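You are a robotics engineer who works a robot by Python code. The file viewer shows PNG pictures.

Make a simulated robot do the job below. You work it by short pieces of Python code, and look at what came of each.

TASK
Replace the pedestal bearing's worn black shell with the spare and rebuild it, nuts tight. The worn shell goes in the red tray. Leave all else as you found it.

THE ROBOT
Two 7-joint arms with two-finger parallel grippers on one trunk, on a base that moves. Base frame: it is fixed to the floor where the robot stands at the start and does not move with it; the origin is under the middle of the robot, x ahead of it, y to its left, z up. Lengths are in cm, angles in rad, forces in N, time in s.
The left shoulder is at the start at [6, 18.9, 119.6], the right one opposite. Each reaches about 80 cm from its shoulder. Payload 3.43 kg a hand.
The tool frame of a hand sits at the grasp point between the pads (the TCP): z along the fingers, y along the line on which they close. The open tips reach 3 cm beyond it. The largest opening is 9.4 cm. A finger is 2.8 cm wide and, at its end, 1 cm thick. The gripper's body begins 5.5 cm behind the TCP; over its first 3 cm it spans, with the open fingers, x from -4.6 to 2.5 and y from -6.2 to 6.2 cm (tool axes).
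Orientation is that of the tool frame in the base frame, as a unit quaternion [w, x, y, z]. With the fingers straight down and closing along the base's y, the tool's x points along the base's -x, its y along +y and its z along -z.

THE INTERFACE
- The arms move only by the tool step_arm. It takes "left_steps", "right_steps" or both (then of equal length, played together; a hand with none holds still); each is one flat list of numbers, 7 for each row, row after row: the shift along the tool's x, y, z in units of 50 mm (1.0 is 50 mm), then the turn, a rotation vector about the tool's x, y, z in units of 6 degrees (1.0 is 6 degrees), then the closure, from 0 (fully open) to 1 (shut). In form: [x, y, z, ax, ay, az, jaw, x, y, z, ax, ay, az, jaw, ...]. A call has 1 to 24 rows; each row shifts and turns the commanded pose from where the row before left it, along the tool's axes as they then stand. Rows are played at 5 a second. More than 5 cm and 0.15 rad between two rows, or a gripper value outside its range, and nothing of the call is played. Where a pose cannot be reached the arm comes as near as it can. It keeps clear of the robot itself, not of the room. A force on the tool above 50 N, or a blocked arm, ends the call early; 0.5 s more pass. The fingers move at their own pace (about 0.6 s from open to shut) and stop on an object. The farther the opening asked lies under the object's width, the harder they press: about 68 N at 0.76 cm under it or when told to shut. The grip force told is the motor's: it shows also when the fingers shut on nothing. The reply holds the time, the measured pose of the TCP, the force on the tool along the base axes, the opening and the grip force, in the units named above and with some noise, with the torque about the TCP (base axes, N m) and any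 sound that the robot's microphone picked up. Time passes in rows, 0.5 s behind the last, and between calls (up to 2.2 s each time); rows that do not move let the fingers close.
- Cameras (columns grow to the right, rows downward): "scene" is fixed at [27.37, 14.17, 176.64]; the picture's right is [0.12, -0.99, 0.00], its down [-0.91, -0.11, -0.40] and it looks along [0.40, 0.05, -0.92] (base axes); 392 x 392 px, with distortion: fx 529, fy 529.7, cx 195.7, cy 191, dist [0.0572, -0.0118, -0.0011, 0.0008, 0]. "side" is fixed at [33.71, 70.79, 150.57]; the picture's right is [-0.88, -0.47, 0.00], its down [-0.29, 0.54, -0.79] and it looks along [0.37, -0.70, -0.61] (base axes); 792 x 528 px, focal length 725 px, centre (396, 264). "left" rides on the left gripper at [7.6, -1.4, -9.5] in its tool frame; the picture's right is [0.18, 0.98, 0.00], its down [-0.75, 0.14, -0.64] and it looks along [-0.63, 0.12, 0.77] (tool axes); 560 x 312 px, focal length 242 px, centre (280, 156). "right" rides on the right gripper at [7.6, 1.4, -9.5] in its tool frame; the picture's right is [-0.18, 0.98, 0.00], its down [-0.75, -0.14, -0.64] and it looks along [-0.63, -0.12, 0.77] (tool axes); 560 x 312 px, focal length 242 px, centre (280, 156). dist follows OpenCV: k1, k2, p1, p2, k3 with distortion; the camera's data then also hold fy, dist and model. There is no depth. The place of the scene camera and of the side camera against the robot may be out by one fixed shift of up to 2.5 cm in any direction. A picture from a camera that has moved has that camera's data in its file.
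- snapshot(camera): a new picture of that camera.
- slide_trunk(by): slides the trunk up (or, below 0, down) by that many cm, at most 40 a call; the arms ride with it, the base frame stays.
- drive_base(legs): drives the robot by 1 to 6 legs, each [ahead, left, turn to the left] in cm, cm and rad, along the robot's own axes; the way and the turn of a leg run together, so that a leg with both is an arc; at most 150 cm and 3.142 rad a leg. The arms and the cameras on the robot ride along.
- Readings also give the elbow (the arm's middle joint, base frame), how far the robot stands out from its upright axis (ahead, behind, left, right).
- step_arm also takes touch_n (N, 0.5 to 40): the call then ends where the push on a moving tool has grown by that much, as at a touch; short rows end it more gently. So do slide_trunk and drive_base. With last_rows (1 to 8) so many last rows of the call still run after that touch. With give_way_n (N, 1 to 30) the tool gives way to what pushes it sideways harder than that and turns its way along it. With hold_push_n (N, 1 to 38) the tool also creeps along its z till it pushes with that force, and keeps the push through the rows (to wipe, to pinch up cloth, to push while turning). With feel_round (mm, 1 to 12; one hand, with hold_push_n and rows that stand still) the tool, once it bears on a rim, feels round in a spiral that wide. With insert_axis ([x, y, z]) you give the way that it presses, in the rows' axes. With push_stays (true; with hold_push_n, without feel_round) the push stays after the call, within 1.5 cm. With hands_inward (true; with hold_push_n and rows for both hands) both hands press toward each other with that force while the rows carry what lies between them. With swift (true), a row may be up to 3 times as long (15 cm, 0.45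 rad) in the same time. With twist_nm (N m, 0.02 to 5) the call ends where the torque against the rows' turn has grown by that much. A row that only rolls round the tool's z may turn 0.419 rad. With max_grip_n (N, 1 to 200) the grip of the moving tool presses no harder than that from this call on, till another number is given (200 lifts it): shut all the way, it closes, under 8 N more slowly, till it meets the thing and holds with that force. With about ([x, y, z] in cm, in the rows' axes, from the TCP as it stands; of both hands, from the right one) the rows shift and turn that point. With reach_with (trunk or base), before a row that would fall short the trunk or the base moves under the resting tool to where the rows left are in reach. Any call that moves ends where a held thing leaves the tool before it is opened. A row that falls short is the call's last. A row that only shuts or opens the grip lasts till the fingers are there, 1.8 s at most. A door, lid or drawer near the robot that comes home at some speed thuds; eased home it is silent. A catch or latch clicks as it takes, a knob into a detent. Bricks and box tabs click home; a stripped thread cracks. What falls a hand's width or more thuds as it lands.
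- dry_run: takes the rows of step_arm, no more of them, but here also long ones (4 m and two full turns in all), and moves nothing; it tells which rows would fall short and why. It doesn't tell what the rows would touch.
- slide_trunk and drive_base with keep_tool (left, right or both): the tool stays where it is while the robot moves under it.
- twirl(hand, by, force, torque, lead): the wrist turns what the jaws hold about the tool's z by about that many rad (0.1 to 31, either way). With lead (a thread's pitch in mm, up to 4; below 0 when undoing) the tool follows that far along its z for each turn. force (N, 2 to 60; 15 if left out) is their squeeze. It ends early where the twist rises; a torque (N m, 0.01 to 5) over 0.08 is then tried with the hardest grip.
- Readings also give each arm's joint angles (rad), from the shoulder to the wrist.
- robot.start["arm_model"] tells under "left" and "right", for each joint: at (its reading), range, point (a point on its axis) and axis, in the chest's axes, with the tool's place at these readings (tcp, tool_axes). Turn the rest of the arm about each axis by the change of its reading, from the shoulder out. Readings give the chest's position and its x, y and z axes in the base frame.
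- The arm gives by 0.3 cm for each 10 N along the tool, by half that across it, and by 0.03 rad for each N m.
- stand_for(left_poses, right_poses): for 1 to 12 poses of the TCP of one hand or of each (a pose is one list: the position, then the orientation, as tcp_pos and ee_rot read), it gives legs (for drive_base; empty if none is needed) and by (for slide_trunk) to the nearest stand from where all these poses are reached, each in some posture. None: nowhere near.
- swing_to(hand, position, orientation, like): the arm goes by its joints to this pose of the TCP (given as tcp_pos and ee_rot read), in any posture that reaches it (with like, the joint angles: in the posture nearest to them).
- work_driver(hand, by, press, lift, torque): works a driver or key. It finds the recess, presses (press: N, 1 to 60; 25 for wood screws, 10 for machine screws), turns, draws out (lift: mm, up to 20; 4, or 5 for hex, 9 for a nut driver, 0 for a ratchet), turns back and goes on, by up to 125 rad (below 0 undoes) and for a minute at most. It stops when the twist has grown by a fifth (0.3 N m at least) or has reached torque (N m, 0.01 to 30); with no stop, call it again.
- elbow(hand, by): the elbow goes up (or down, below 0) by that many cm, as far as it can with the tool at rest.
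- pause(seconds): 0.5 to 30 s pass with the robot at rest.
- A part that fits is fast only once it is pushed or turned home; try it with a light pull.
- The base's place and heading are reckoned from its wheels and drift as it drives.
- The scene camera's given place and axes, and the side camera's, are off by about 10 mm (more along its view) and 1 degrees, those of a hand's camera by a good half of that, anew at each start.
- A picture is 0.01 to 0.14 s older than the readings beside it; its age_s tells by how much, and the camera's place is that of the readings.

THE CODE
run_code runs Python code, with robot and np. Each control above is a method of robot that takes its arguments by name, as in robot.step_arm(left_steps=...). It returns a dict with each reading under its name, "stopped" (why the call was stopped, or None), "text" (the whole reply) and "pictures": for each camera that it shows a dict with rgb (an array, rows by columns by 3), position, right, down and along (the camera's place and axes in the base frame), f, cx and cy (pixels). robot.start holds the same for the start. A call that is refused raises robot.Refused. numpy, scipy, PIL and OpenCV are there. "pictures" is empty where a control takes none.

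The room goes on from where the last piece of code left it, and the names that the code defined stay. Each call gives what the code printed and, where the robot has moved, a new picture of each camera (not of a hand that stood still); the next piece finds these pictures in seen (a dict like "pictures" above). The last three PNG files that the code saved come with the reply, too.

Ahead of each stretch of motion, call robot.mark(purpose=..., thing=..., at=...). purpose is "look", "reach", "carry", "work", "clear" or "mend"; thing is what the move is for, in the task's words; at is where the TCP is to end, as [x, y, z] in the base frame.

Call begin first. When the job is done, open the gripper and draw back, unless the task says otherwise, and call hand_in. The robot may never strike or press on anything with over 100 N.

Request:
begin()

```text
The code runs in /workdir/runs/start0.
time: 0.0
left_tcp_pos: [43.47, 25.26, 115.27]
left_ee_rot: [-0.001, 0.001, 1.0, 0.0]
left_force: [0.4, 0.6, 0.4]
left_wrist_torque: [-0.01, -0.02, 0.0]
left_opening: 9.39
left_gripper_force: 0.1
left_joint angles: [0.173, 0.363, -0.061, 1.878, 0.0, 0.96, -0.173]
left_elbow: [19.51, 21.17, 148.66]
right_tcp_pos: [32.0, -14.3, 108.99]
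right_ee_rot: [-0.001, 0.0, 1.0, 0.0]
right_force: [-0.2, 0.4, 0.5]
right_wrist_torque: [-0.01, 0.01, -0.01]
right_opening: 9.43
right_gripper_force: 0.0
right_joint angles: [-0.173, 0.038, 0.218, 2.281, 0.0, 0.604, 0.173]
right_elbow: [13.65, -17.52, 149.86]
trunk travel left (down, up): [-76.8, 22.2]
robot x, y, heading: [-0.15, -0.04, 0.0]
stands out: [48.0, 23.0, 31.6, 26.4]
chest position: [0.2, 0.04, 119.51]
chest axes: [[1.0, 0.0, -0.0011], [0.0, 1.0, -0.0003], [0.0011, 0.0003, 1.0]]
at 0 s; pictures: scene, right, left, side
```

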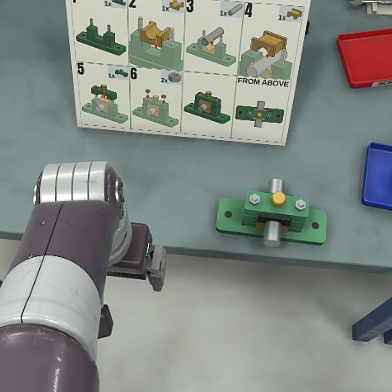

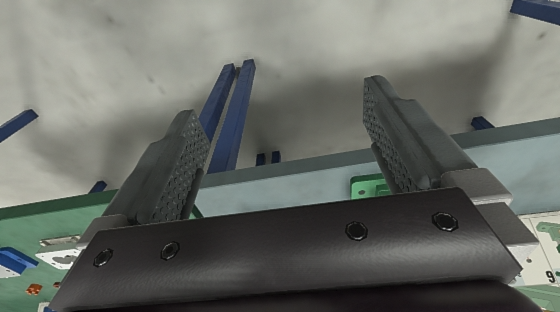

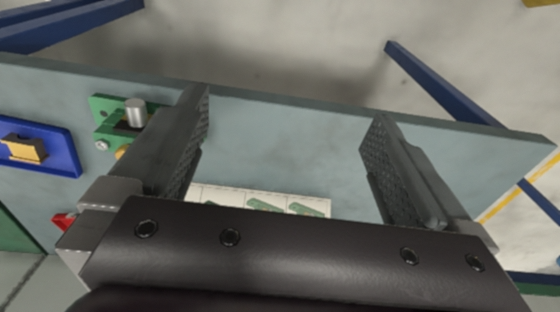

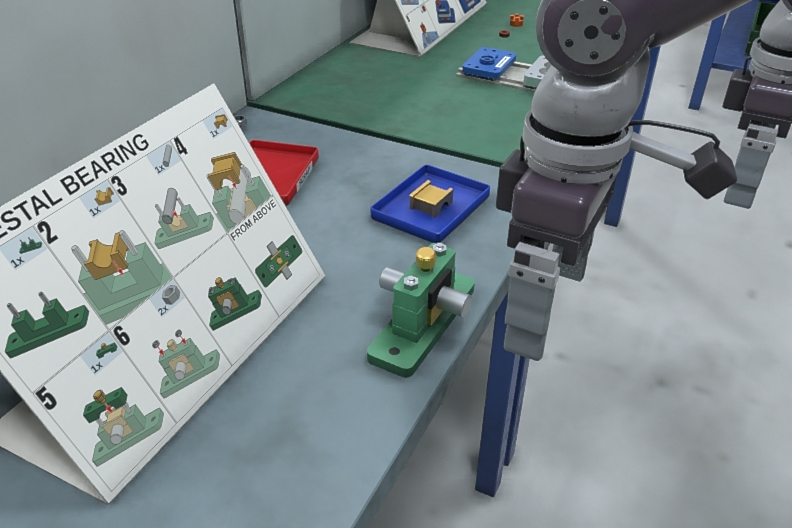

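```python
from PIL import Image
import json
S=robot.start
print({k:v for k,v in S.items() if k not in('pictures','text')})
for k,p in S['pictures'].items():
    print(k,{a:b for a,b in p.items() if a!='rgb'})
def crop(p,box,s,name):
    im=Image.fromarray(p['rgb'] if isinstance(p,dict) else p).crop(box)
    im=im.resize((im.width*s,im.height*s),Image.BICUBIC); im.save(name)
P=S['pictures']
crop(P['scene'],(60,0,320,160),5,'a.png')
crop(P['side'],(0,80,340,510),3,'b.png')
crop(P['side'],(350,150,510,390),5,'c.png')
```

```text
{'stopped': None, 'time': 0.0, 'left_tcp_pos': [43.47, 25.26, 115.27], 'left_ee_rot': [-0.001, 0.001, 1.0, 0.0], 'left_force': [0.4, 0.6, 0.4], 'left_wrist_torque': [-0.01, -0.02, 0.0], 'left_opening': 9.39, 'left_gripper_force': 0.1, 'left_joint angles': [0.173, 0.363, -0.061, 1.878, 0.0, 0.96, -0.173], 'left_elbow': [19.51, 21.17, 148.66], 'right_tcp_pos': [32.0, -14.3, 108.99], 'right_ee_rot': [-0.001, 0.0, 1.0, 0.0], 'right_force': [-0.2, 0.4, 0.5], 'right_wrist_torque': [-0.01, 0.01, -0.01], 'right_opening': 9.43, 'right_gripper_force': 0.0, 'right_joint angles': [-0.173, 0.038, 0.218, 2.281, 0.0, 0.604, 0.173], 'right_elbow': [13.65, -17.52, 149.86], 'trunk travel left (down, up)': [-76.8, 22.2], 'robot x, y, heading': [-0.15, -0.04, 0.0], 'stands out': [48.0, 23.0, 31.6, 26.4], 'chest position': [0.2, 0.04, 119.51], 'chest axes': [[1.0, 0.0, -0.0011], [0.0, 1.0, -0.0003], [0.0011, 0.0003, 1.0]], 'arm_model': {'left': {'at': [0.17191, 0.36338, -0.06021, 1.87832, 0.0, 0.96011, -0.17191], 'range': [[-2.25147, 2.25147], [-0.31416, 2.70526], [-0.45379, 1.65806], [0.03491, 2.56563], [-2.86234, 2.86234], [-2.00713, 0.95993], [-3.00197, 3.00197]], 'point': [[5.87, 18.85, -9.95], [5.86, 18.85, 0.05], [11.41, 19.81, 14.9], [19.32, 21.18, 29.02], [28.27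, 22.74, 26.91], [43.13, 25.32, 16.38], [43.14, 25.32, 9.38]], 'axis': [[-0.0011, -0.0003, 1.0], [-0.1711, 0.9853, 0.0001], [-0.1711, 0.9853, 0.0001], [-0.1711, 0.9853, 0.0001], [-0.8078, -0.1403, 0.5725], [-0.1711, 0.9853, 0.0001], [-0.0012, -0.0003, 1.0]], 'slides': [False, False, False, False, False, False, False], 'tcp': [43.15, 25.33, -4.12], 'tool_axes': [[-1.0, 0.0, -0.0012], [0.0, 1.0, 0.0003], [0.0012, 0.0003, -1.0]]}, 'right': {'at': [-0.17261, 0.0377, 0.21886, 2.28097, -0.00017, 0.60441, 0.17279], 'range': [[-2.25147, 2.25147], [-0.31416, 2.70526], [-0.45379, 1.65806], [0.03491, 2.56563], [-2.86234, 2.86234], [-2.00713, 0.95993], [-3.00197, 3.00197]], 'point': [[5.87, -18.91, -9.96], [5.86, -18.92, 0.04], [6.43, -18.82, 15.91], [13.69, -17.55, 30.39], [21.35, -16.22, 25.25], [31.66, -14.42, 10.12], [31.67, -14.42, 3.12]], 'axis': [[0.0011, 0.0003, -1.0], [-0.1718, 0.9851, 0.0001], [-0.1718, 0.9851, 0.0001], [-0.1718, 0.9851, 0.0001], [0.5606, 0.0979, -0.8223], [-0.172, 0.9851, 0.0], [0.001, 0.0001, -1.0]], 'slides': [False, False, False, False, False, False, False], 'tcp': [31.68, -14.41, -10.38], 'tool_axes': [[-1.0, -0.0001, -0.001], [-0.0001, 1.0, 0.0001], [0.001, 0.0001, -1.0]]}}}
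scene {'position': array([ 27.37,  14.17, 176.64]), 'right': array([ 0.1209, -0.9927,  0.    ]), 'down': array([-0.9084, -0.1106, -0.4031]), 'along': array([ 0.4002,  0.0487, -0.9151]), 'f': 529.0, 'cx': 195.7, 'cy': 191.0, 'fy': 529.7, 'dist': array([ 0.0572, -0.0118, -0.0011,  0.0008,  0.    ]), 'model': 'radial', 'age_s': 0.049}
right {'position': array([ 24.42, -12.87, 118.62]), 'right': array([1.837e-01, 9.830e-01, 4.000e-04]), 'down': array([ 0.7548, -0.1413,  0.6406]), 'along': array([ 0.6298, -0.1173, -0.768 ]), 'f': 241.5, 'cx': 280.0, 'cy': 156.0, 'age_s': 0.041}
left {'position': array([ 35.84,  24.  , 124.88]), 'right': array([-0.1848,  0.9828,  0.0015]), 'down': array([0.7541, 0.1407, 0.6416]), 'along': array([ 0.6303,  0.1197, -0.7671]), 'f': 241.5, 'cx': 280.0, 'cy': 156.0, 'age_s': 0.05}
side {'position': array([ 33.71,  70.79, 150.57]), 'right': array([-0.8818, -0.4716,  0.    ]), 'down': array([-0.288 ,  0.5384, -0.7919]), 'along': array([ 0.3735, -0.6983, -0.6106]), 'f': 725.3, 'cx': 396.0, 'cy': 264.0, 'age_s': 0.023}
at 0 s; pictures: a.png, b.png, c.png
```

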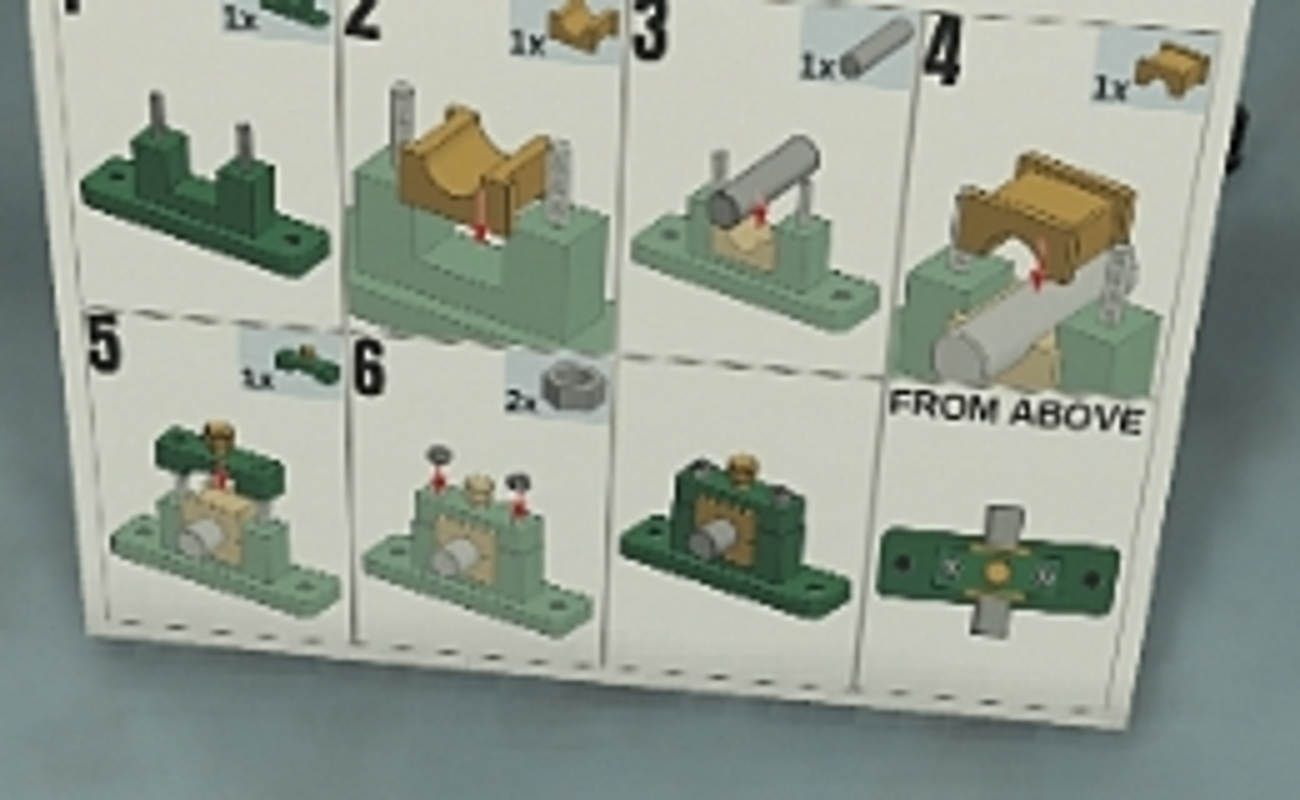

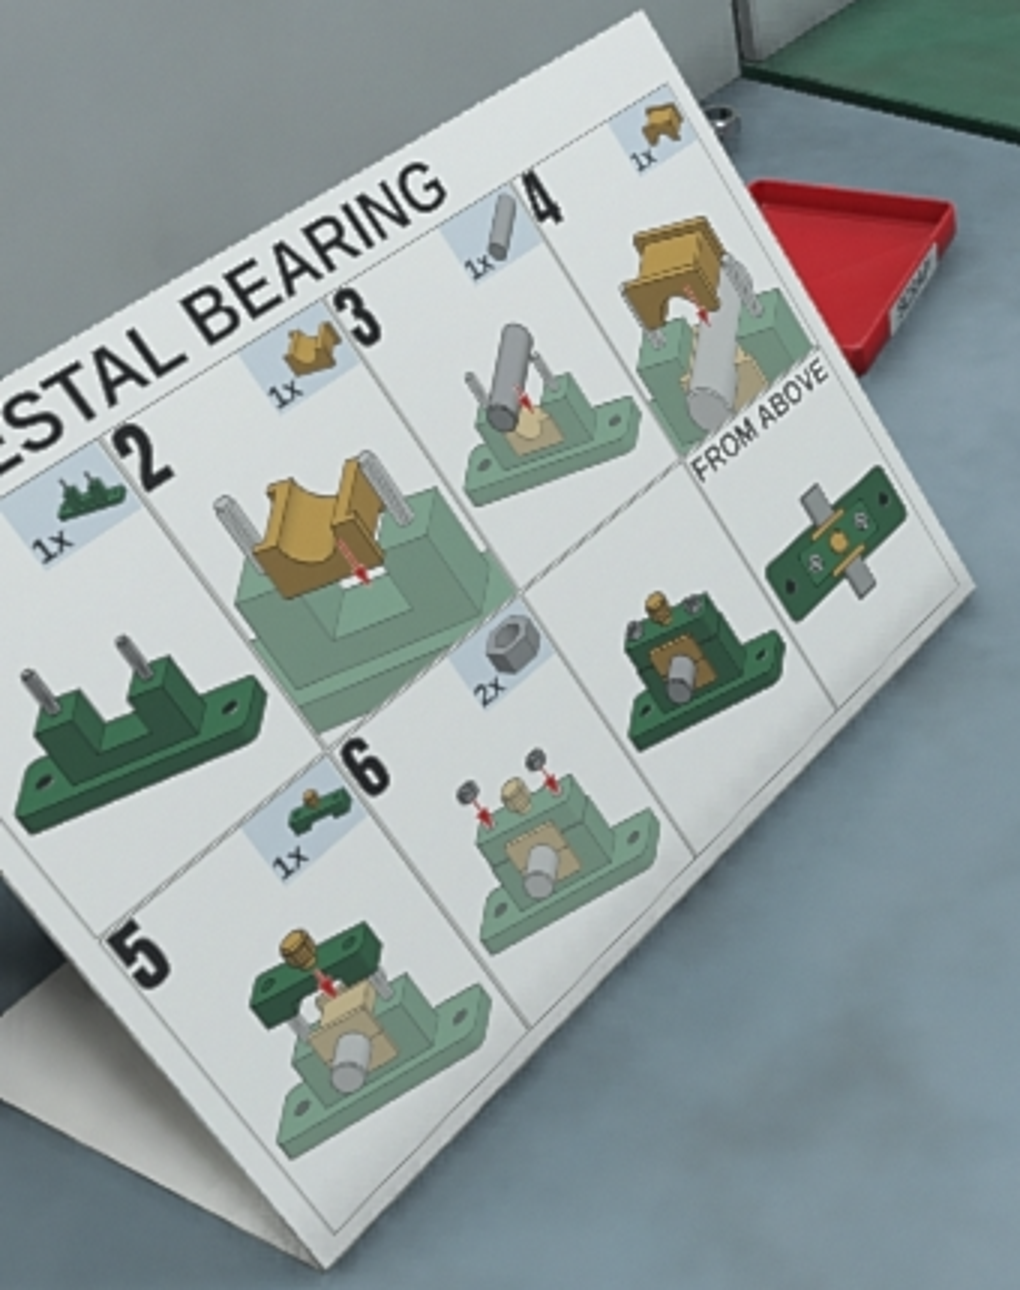

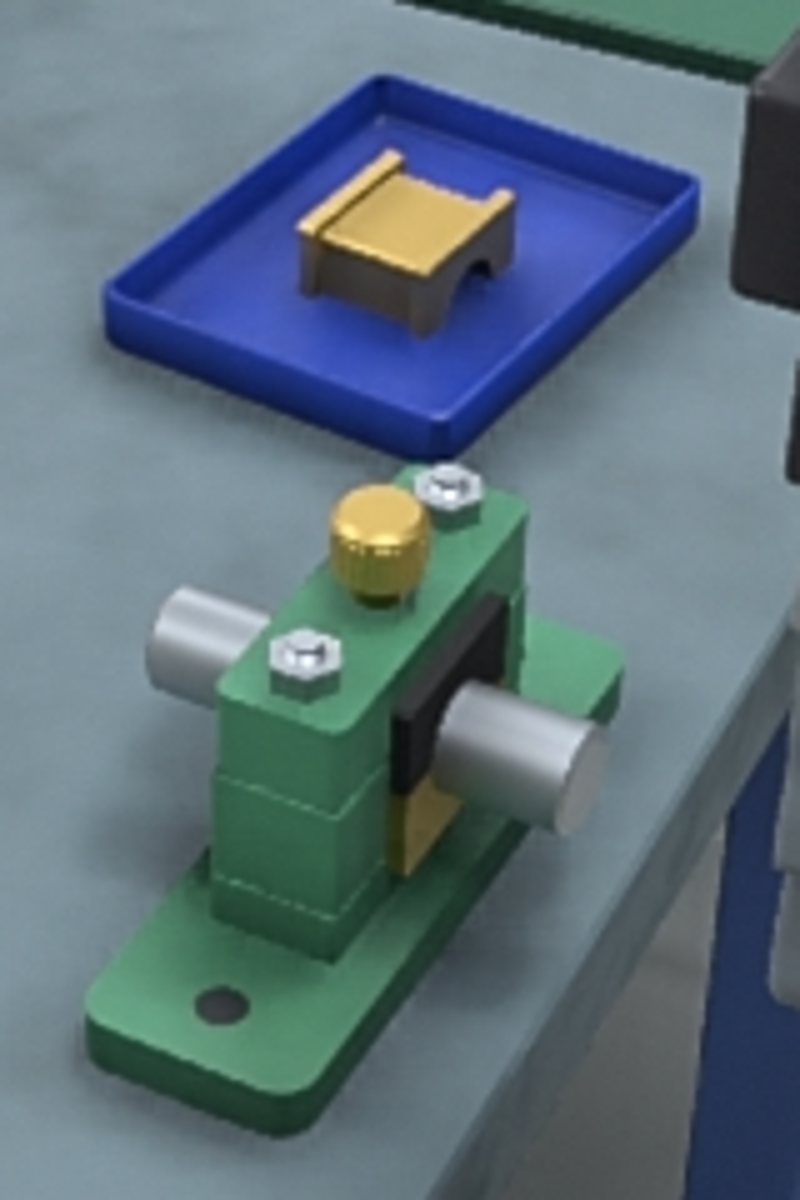

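```python
crop(P['scene'],(205,165,345,260),9,'a.png')
crop(P['scene'],(292,0,392,220),5,'b.png')
crop(P['left'],(0,70,200,240),6,'c.png')
```

```text
at 0 s; pictures: a.png, b.png, c.png
```

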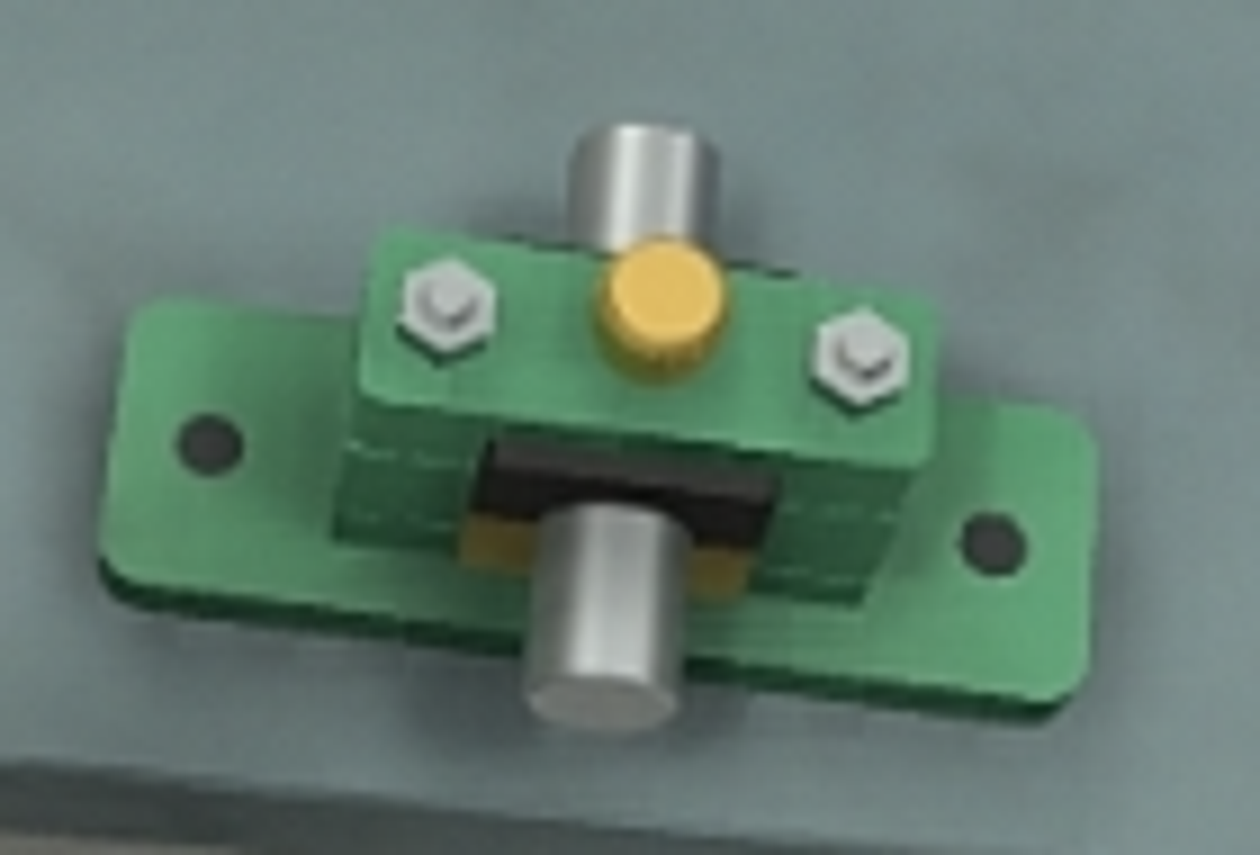

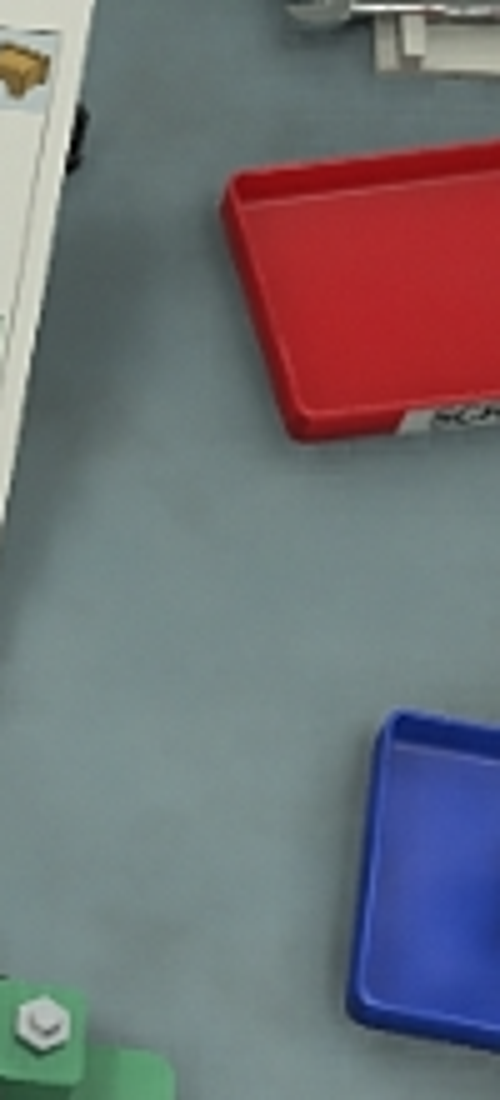

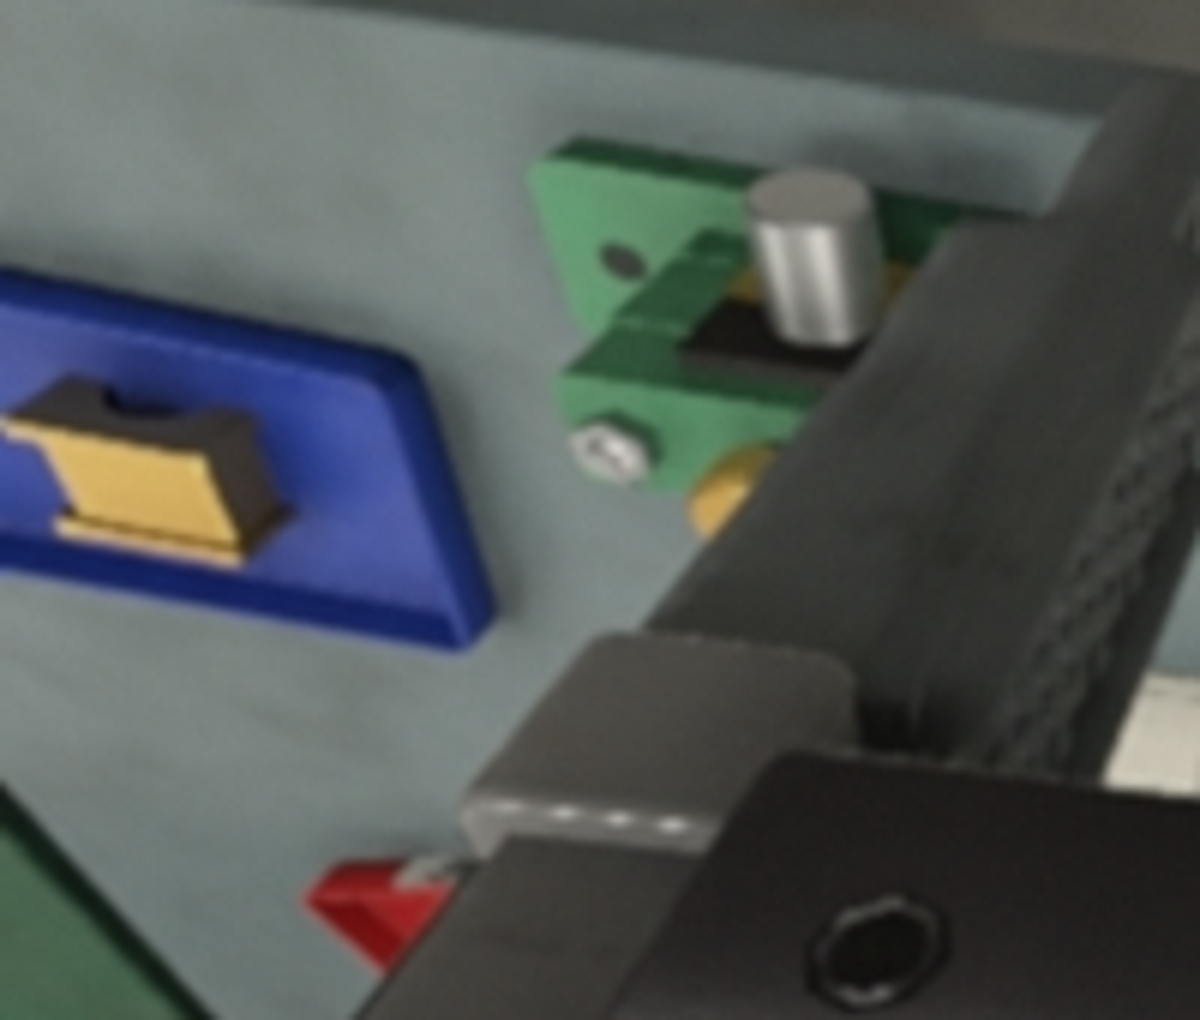

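```python
import cv2
from scipy.spatial.transform import Rotation as Rot
np.set_printoptions(precision=3,suppress=True,linewidth=150)
def ray(p,u,v):
    f=p['f']; fy=p.get('fy',f)
    if 'dist' in p and p['dist'] is not None:
        K=np.array([[f,0,p['cx']],[0,fy,p['cy']],[0,0,1.]])
        x,y=cv2.undistortPoints(np.array([[[u,v]]],float),K,np.array(p['dist'],float))[0,0]
    else:
        x,y=(u-p['cx'])/f,(v-p['cy'])/fy
    d=np.array(p['along'])+x*np.array(p['right'])+y*np.array(p['down'])
    return np.array(p['position'],float),d/np.linalg.norm(d)
def proj(p,X):
    d=np.array(X,float)-p['position']
    z=d@p['along'];x=d@p['right']/z;y=d@p['down']/z
    if 'dist' in p and p['dist'] is not None:
        k1,k2,p1,p2,k3=p['dist'];r2=x*x+y*y
        s=1+k1*r2+k2*r2*r2+k3*r2**3
        x,y=x*s+2*p1*x*y+p2*(r2+2*x*x),y*s+p1*(r2+2*y*y)+2*p2*x*y
    return np.array([p['cx']+p['f']*x,p['cy']+p.get('fy',p['f'])*y])
def tri(*obs):
    A=np.zeros((3,3));b=np.zeros(3);rs=[]
    for p,u,v in obs:
        o,d=ray(p,u,v);M=np.eye(3)-np.outer(d,d);A+=M;b+=M@o;rs.append((o,d))
    X=np.linalg.solve(A,b)
    return X,[round(float(np.linalg.norm(np.cross(X-o,d))),2) for o,d in rs]
def onz(p,u,v,z):
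    o,d=ray(p,u,v);return o+d*(z-o[2])/d[2]
sc=lambda x,y:(P['scene'],205+x/9,165+y/9)
sd=lambda x,y:(P['side'],350+x/5,150+y/5)
lf=lambda x,y:(P['left'],x/6,70+y/6)
print('nutL',tri(sc(450,297),sd(305,647)))
print('nutR',tri(sc(865,350),sd(448,478)),tri(sc(865,350),sd(448,478),lf(605,458)),tri(sd(448,478),lf(605,458)),tri(sc(865,350),lf(605,458)))
print('knob',tri(sc(667,292),sd(380,512)))
print('holeL',tri(sc(210,445),sd(222,1005)))
print('holeR',tri(sc(993,545),lf(622,262)))
print('shaft end',tri(sc(602,702),sd(583,777)),tri(sc(602,702),sd(583,777),lf(810,197)))
print('blue corner',tri((P['scene'],292+395/5,713/5),sd(108,293)),tri((P['scene'],292+395/5,713/5),sd(108,293),lf(465,648)))
print('blue corner2',tri((P['scene'],292+360/5,1000/5),sd(440,425)))
```

```text
nutL (array([64.175,  8.507, 94.245]), [0.78, 0.78])
nutR (array([63.954,  0.762, 94.473]), [0.79, 0.79]) (array([63.925,  0.713, 94.564]), [0.8, 0.8, 0.16]) (array([65.214, -0.502, 93.497]), [0.19, 0.19]) (array([62.929,  1.048, 95.413]), [0.28, 0.28])
knob (array([64.051,  4.66 , 95.896]), [0.79, 0.79])
holeL (array([64.243, 12.543, 85.386]), [0.87, 0.87])
holeR (array([62.846, -3.042, 86.816]), [0.36, 0.36])
shaft end (array([58.13 ,  4.631, 89.566]), [0.75, 0.75]) (array([58.13 ,  4.611, 89.597]), [0.76, 0.74, 0.06])
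blue corner (array([ 82.229, -13.375,  86.236]), [0.98, 0.98]) (array([ 82.189, -13.406,  86.308]), [0.97, 0.98, 0.13])
blue corner2 (array([ 69.882, -12.055,  86.103]), [0.89, 0.89])
at 0 s; pictures: none, as the robot has not moved
```

```python
zt=84.3
for n,(u,v) in dict(redFL=(292+230/5,178/5),redNL=(292+297/5,420/5)).items(): print(n,onz(P['scene'],u,v,zt+2))
for n,(u,v) in dict(redFR=(757/3,80+184/3),redNR=(953/3,80+202/3),redNL=(860/3,80+350/3),spare=(350+405/5,150+215/5),blue1=(350+108/5,150+293/5),blue2=(350+440/5,150+425/5),blue3=(350+697/5,150+178/5),blue4=(350+383/5,150+75/5)).items(): print(n,onz(P['side'],u,v,zt+2))
print('spanner',onz(P['scene'],292+320/5,2,zt+3),onz(P['side'],720/3,80+120/3,zt+3))
print('black',onz(P['scene'],292+75/5,28,zt+1))
print('edge',onz(P['scene'],205,165+762/9,zt),onz(P['scene'],391,267,zt),onz(P['scene'],0,232,zt))
print('board',onz(P['scene'],78,127,zt),onz(P['scene'],286,146,zt),onz(P['side'],109,502,zt),onz(P['side'],325,277,zt))
print('board top right', [onz(P['side'],214,84,z) for z in (100,104,108)])
dn=[0,0,1,0]
print(robot.stand_for(right_poses=[[64,0.7,96]+dn,[64,8.5,96]+dn,[75,-20,88]+dn]))
print(robot.stand_for(right_poses=[[64,0.7,96]+dn,[64,8.5,96]+dn,[75,-20,88]+dn,[97,-16,88]+dn]))
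print(robot.stand_for(right_poses=[[64,0.7,96]+dn,[64,8.5,96]+dn,[75,-20,88]+dn,[97,-16,88]+dn],left_poses=[[64,4.6,96]+dn]))
```

```text
redFL [106.181  -6.607  86.3  ]
redNL [94.222 -9.536 86.3  ]
redFR [114.187 -23.045  86.3  ]
redNR [102.215 -26.831  86.3  ]
redNL [ 97.511 -10.246  86.3  ]
spare [ 77.009 -22.497  86.3  ]
blue1 [ 83.382 -13.744  86.3  ]
blue2 [ 70.783 -12.152  86.3  ]
blue3 [ 69.343 -29.254  86.3  ]
blue4 [ 81.75  -30.465  86.3  ]
spanner [114.737  -9.999  87.3  ] [120.28  -27.422  87.3  ]
black [108.362  -0.191  85.3  ]
edge [56.403 16.    84.3  ] [ 57.287 -17.185  84.3  ] [55.265 53.692 84.3  ]
board [78.804 44.235 84.3  ] [79.54   2.542 84.3  ] [81.515 45.284 84.3  ] [81.934  2.644 84.3  ]
board top right [array([115.078, -16.358, 100.   ]), array([108.641,  -9.465, 104.   ]), array([102.205,  -2.572, 108.   ])]
{'stopped': None, 'text': 'legs: [[22.5, 0.0, 0.0]]\nby: 0.0', 'legs': [[22.5, 0.0, 0.0]], 'by': 0.0, 'pictures': {}}
{'stopped': None, 'text': 'legs: [[37.5, -7.5, 0.0], [0.0, 0.0, 0.524]]\nby: 0.0', 'legs': [[37.5, -7.5, 0.0], [0.0, 0.0, 0.524]], 'by': 0.0, 'pictures': {}}
{'stopped': None, 'text': 'legs: [[37.5, -7.5, 0.0], [0.0, 0.0, 0.524]]\nby: 0.0', 'legs': [[37.5, -7.5, 0.0], [0.0, 0.0, 0.524]], 'by': 0.0, 'pictures': {}}
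at 0 s; pictures: scene, side
```

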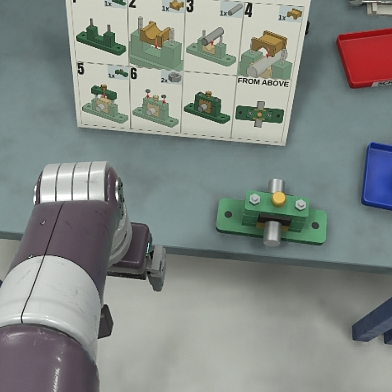

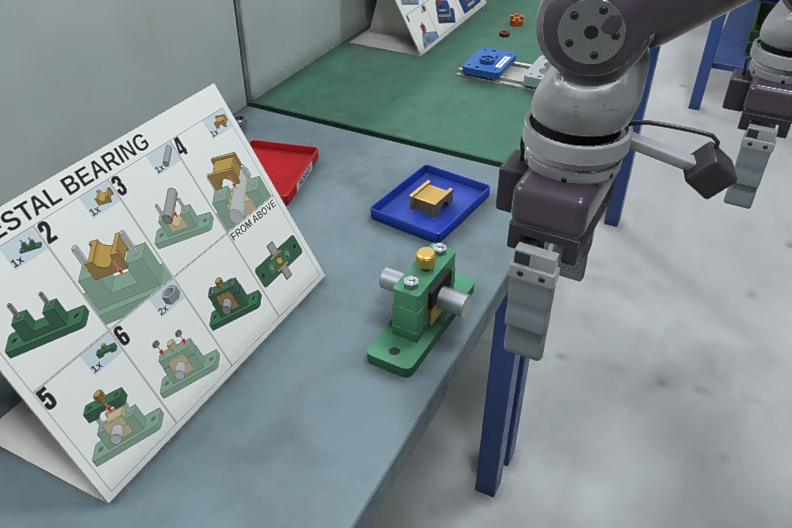

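```python
crop(P['side'],(480,170,630,370),5,'a.png')
crop(P['side'],(700,60,792,220),6,'b.png')
crop(P['right'],(80,50,540,250),3,'c.png')
AM=S['arm_model']
def fk(h,q):
    m=AM[h];R=np.eye(3);t=np.zeros(3);pts=[]
    for i in range(7):
        a=np.array(m['axis'][i]);p=np.array(m['point'][i])
        pts.append(R@p+t)
        Ri=Rot.from_rotvec(a/np.linalg.norm(a)*(q[i]-m['at'][i])).as_matrix()
        t=t+R@(p-Ri@p);R=R@Ri
    return R@np.array(m['tcp'])+t,R@np.array(m['tool_axes']).T,np.array(pts)
print(fk('right',S['right_joint angles']))
print([m for m in dir(robot) if not m.startswith('_')])
```

```text
(array([ 31.704, -14.393, -10.366]), array([[-1.   , -0.   ,  0.002],
       [-0.   ,  1.   ,  0.   ],
       [-0.002,  0.   , -1.   ]]), array([[  5.87 , -18.91 ,  -9.96 ],
       [  5.86 , -18.92 ,   0.04 ],
       [  6.435, -18.819,  15.91 ],
       [ 13.686, -17.548,  30.394],
       [ 21.348, -16.214,  25.258],
       [ 31.666, -14.409,  10.134],
       [ 31.682, -14.407,   3.134]]))
['Refused', 'start']
at 0 s; pictures: a.png, b.png, c.png
```

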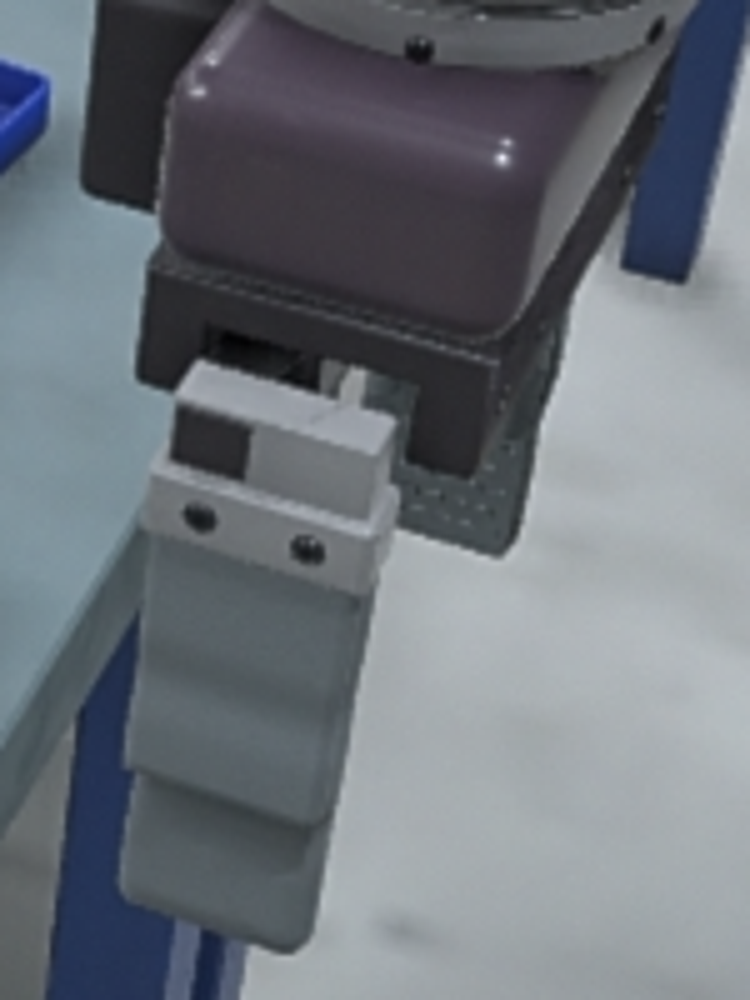

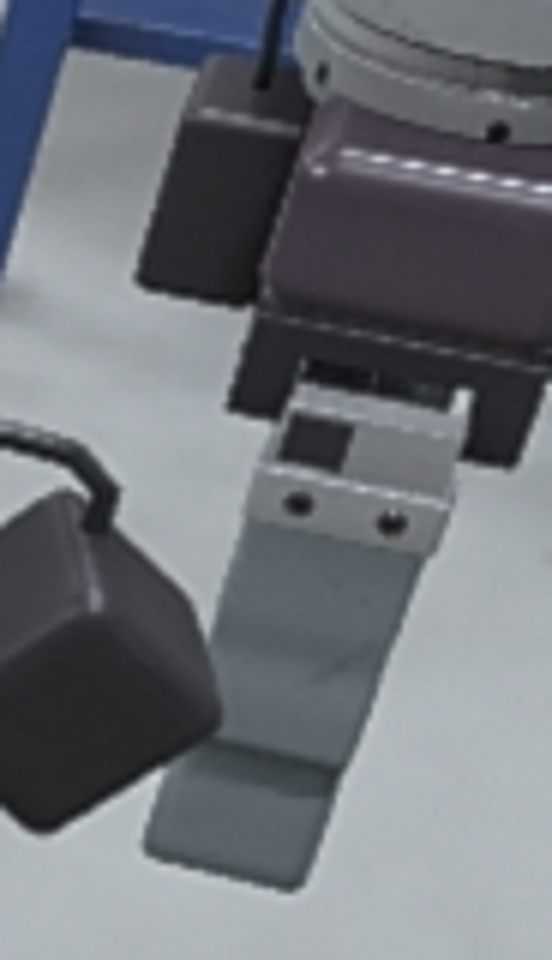

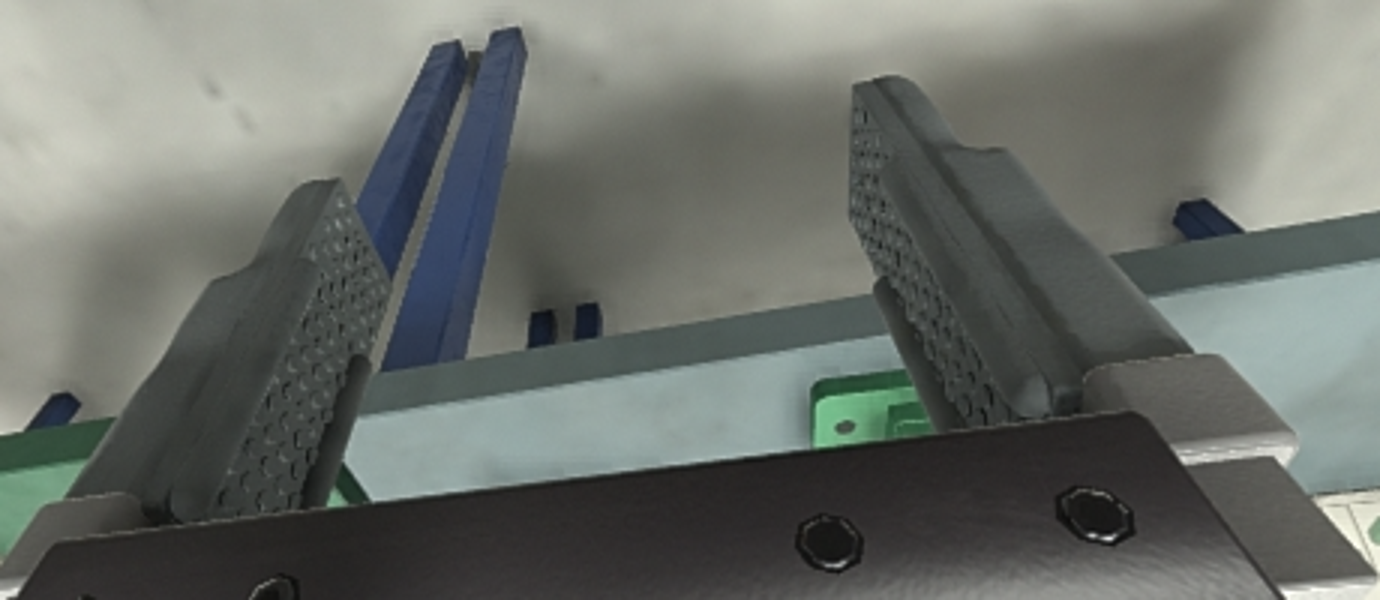

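```python
def Rq(q): return Rot.from_quat([q[1],q[2],q[3],q[0]]).as_matrix()
def qR(R):
    x,y,z,w=Rot.from_matrix(R).as_quat();return [w,x,y,z]
def toolcam(p,pos,q):
    R=Rq(q);c=dict(p)
    c['position']=R.T@(np.array(p['position'])-pos)
    for k in('right','down','along'):c[k]=R.T@np.array(p[k])
    return c
tcR=toolcam(P['right'],S['right_tcp_pos'],S['right_ee_rot']);tcL=toolcam(P['left'],S['left_tcp_pos'],S['left_ee_rot'])
print({k:v for k,v in tcR.items() if k!='rgb'})
def onp(p,u,v,ax,val):
    o,d=ray(p,u,v);return o+d*(val-o[ax])/d[ax]
for n,(x,y),yy in [('tipR near',(853,84),4.7),('tipR far',(850,215),4.7),('tipL near',(340,179),-4.7),('tipL far',(392,285),-4.7)]:
    print(n,onp(tcR,80+x/3,50+y/3,1,yy))
for n,(x,y) in dict(a=(853,84),b=(900,76),c=(957,146),d=(1005,149),e=(1190,350),a2=(340,179),b2=(302,186),c2=(250,265),d2=(212,280)).items():
    print(n,onp(tcR,80+x/3,50+y/3,0,1.4))
for X in([1.4,4.7,3],[-1.4,4.7,3],[1.4,-4.7,3],[-1.4,-4.7,3]): print((proj(tcR,X)-[80,50])*3)
print('legs',onz(P['right'],249,60,0),onz(P['right'],229,64,0),onz(P['side'],487,494,0),onz(P['left'],388,42,0))
```

```text
{'position': array([ 7.599,  1.43 , -9.615]), 'right': array([-0.184,  0.983, -0.001]), 'down': array([-0.754, -0.141, -0.642]), 'along': array([-0.631, -0.117,  0.767]), 'f': 241.5, 'cx': 280.0, 'cy': 156.0, 'age_s': 0.041}
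tipR near [2.156 4.7   2.11 ]
tipR far [-0.341  4.7    1.976]
tipL near [ 1.775 -4.7    2.705]
tipL far [-0.889 -4.7    2.802]
a [1.4   5.154 3.739]
b [1.4   6.014 3.729]
c [1.4   6.004 0.876]
d [1.4   6.595 0.558]
e [ 1.4    6.584 -3.998]
a2 [ 1.4   -5.095  3.498]
b2 [ 1.4   -5.916  3.481]
c2 [ 1.4   -5.969  0.738]
d2 [ 1.4   -6.564  0.446]
[838.355 104.483]
[835.102 231.804]
[352.002 188.21 ]
[402.463 297.588]
legs [ 59.932 -34.596   0.   ] [ 59.986 -44.638   0.   ] [ 63.683 -31.732   0.   ] [58.226 81.552  0.   ]
at 0 s; pictures: none, as the robot has not moved
```

```python
LOG=[]
def rd(r,keys=('tcp_pos','ee_rot','force','wrist_torque','opening','gripper_force','joint angles'),hands=('left','right')):
    global last
    last=r
    print('t',r.get('time'),'stopped',r['stopped'])
    for h in hands:
        print(h,{k:r.get(h+'_'+k) for k in keys})
robot.mark(purpose='reach',thing='pedestal bearing',at=[50,-14.3,109])
r=robot.drive_base(legs=[[18,0,0]])
print(r['text']);last=r
print(r['pictures'].keys())
```

```text
time: 2.0
left_tcp_pos: [61.47, 25.56, 115.17]
left_ee_rot: [-0.003, 0.0, 1.0, 0.0]
left_force: [-0.1, -0.1, 0.1]
left_wrist_torque: [-0.04, -0.01, 0.0]
left_opening: 9.39
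left_gripper_force: 0.1
left_joint angles: [0.173, 0.365, -0.061, 1.876, 0.0, 0.962, -0.173]
left_elbow: [37.52, 21.1, 148.53]
right_tcp_pos: [49.96, -14.17, 108.97]
right_ee_rot: [-0.003, 0.0, 1.0, 0.0]
right_force: [0.4, -0.1, -1.2]
right_wrist_torque: [0.01, 0.01, -0.01]
right_opening: 9.43
right_gripper_force: 0.0
right_joint angles: [-0.173, 0.04, 0.218, 2.278, 0.0, 0.607, 0.173]
right_elbow: [31.77, -17.47, 150.08]
trunk travel left (down, up): [-76.8, 22.2]
robot x, y, heading: [17.77, 0.15, 0.005]
stands out: [48.2, 23.1, 31.6, 26.4]
chest position: [18.23, 0.18, 119.47]
chest axes: [[1.0, 0.0002, -0.0027], [-0.0002, 1.0, -0.0003], [0.0027, 0.0003, 1.0]]
dict_keys([])
at 2 s; pictures: scene, right, left, side
```

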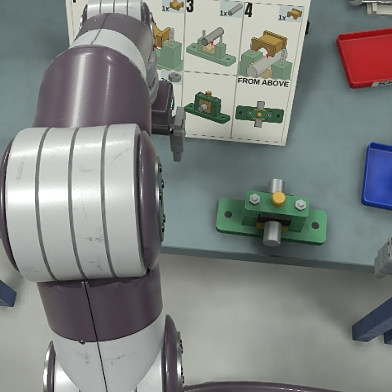

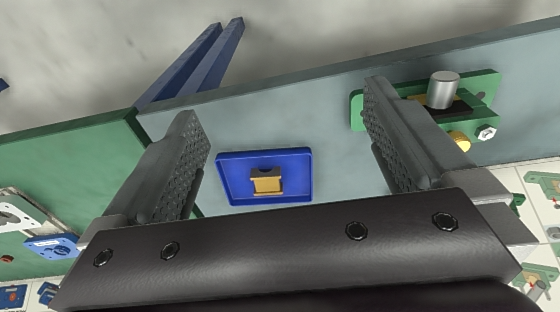

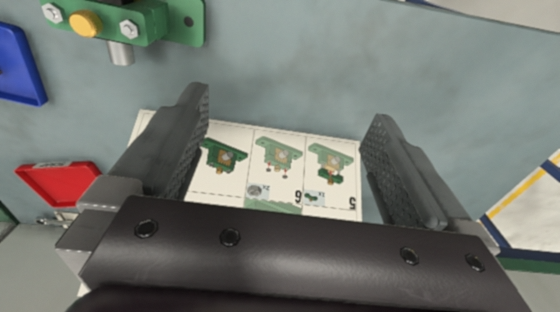

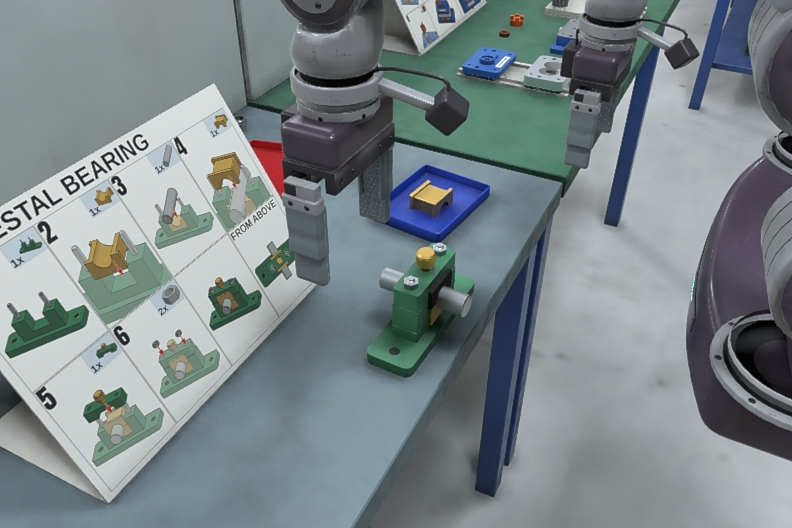

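```python
V={}
def keep(name):
    V[name]=dict(pics=dict(seen),r={k:v for k,v in last.items() if k!='pictures'})
V['s0']=dict(pics=P,r={k:v for k,v in S.items() if k!='pictures'})
keep('s1')
robot.mark(purpose='reach',thing='pedestal bearing',at=[64,-14.2,109])
r=robot.drive_base(legs=[[14,0,0]])
print(r['text']);last=r
crop(V['s1']['pics']['right'],(340,55,520,165),7,'a.png')
crop(V['s1']['pics']['left'],(20,0,220,80),7,'b.png')
crop(V['s1']['pics']['right'],(205,135,325,215),9,'c.png')
```

```text
time: 3.8
left_tcp_pos: [75.03, 25.58, 115.3]
left_ee_rot: [-0.003, -0.001, 1.0, 0.0]
left_force: [-0.6, 0.4, -0.5]
left_wrist_torque: [0.0, 0.02, 0.02]
left_opening: 9.39
left_gripper_force: 0.2
left_joint angles: [0.173, 0.365, -0.061, 1.876, 0.0, 0.962, -0.173]
left_elbow: [51.03, 21.46, 148.7]
right_tcp_pos: [63.69, -14.14, 109.04]
right_ee_rot: [-0.003, -0.001, 1.0, 0.0]
right_force: [1.5, 0.3, -0.8]
right_wrist_torque: [0.02, 0.03, 0.03]
right_opening: 9.43
right_gripper_force: 0.0
right_joint angles: [-0.173, 0.04, 0.218, 2.278, 0.0, 0.607, 0.173]
right_elbow: [45.34, -17.6, 150.11]
trunk travel left (down, up): [-76.8, 22.2]
robot x, y, heading: [31.44, 0.09, 0.0]
stands out: [48.2, 24.3, 31.6, 26.4]
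chest position: [31.65, 0.11, 119.56]
chest axes: [[1.0, 0.0014, -0.0027], [-0.0014, 1.0, -0.0003], [0.0027, 0.0003, 1.0]]
at 4 s; pictures: scene, right, left, side, a.png, b.png, c.png
```

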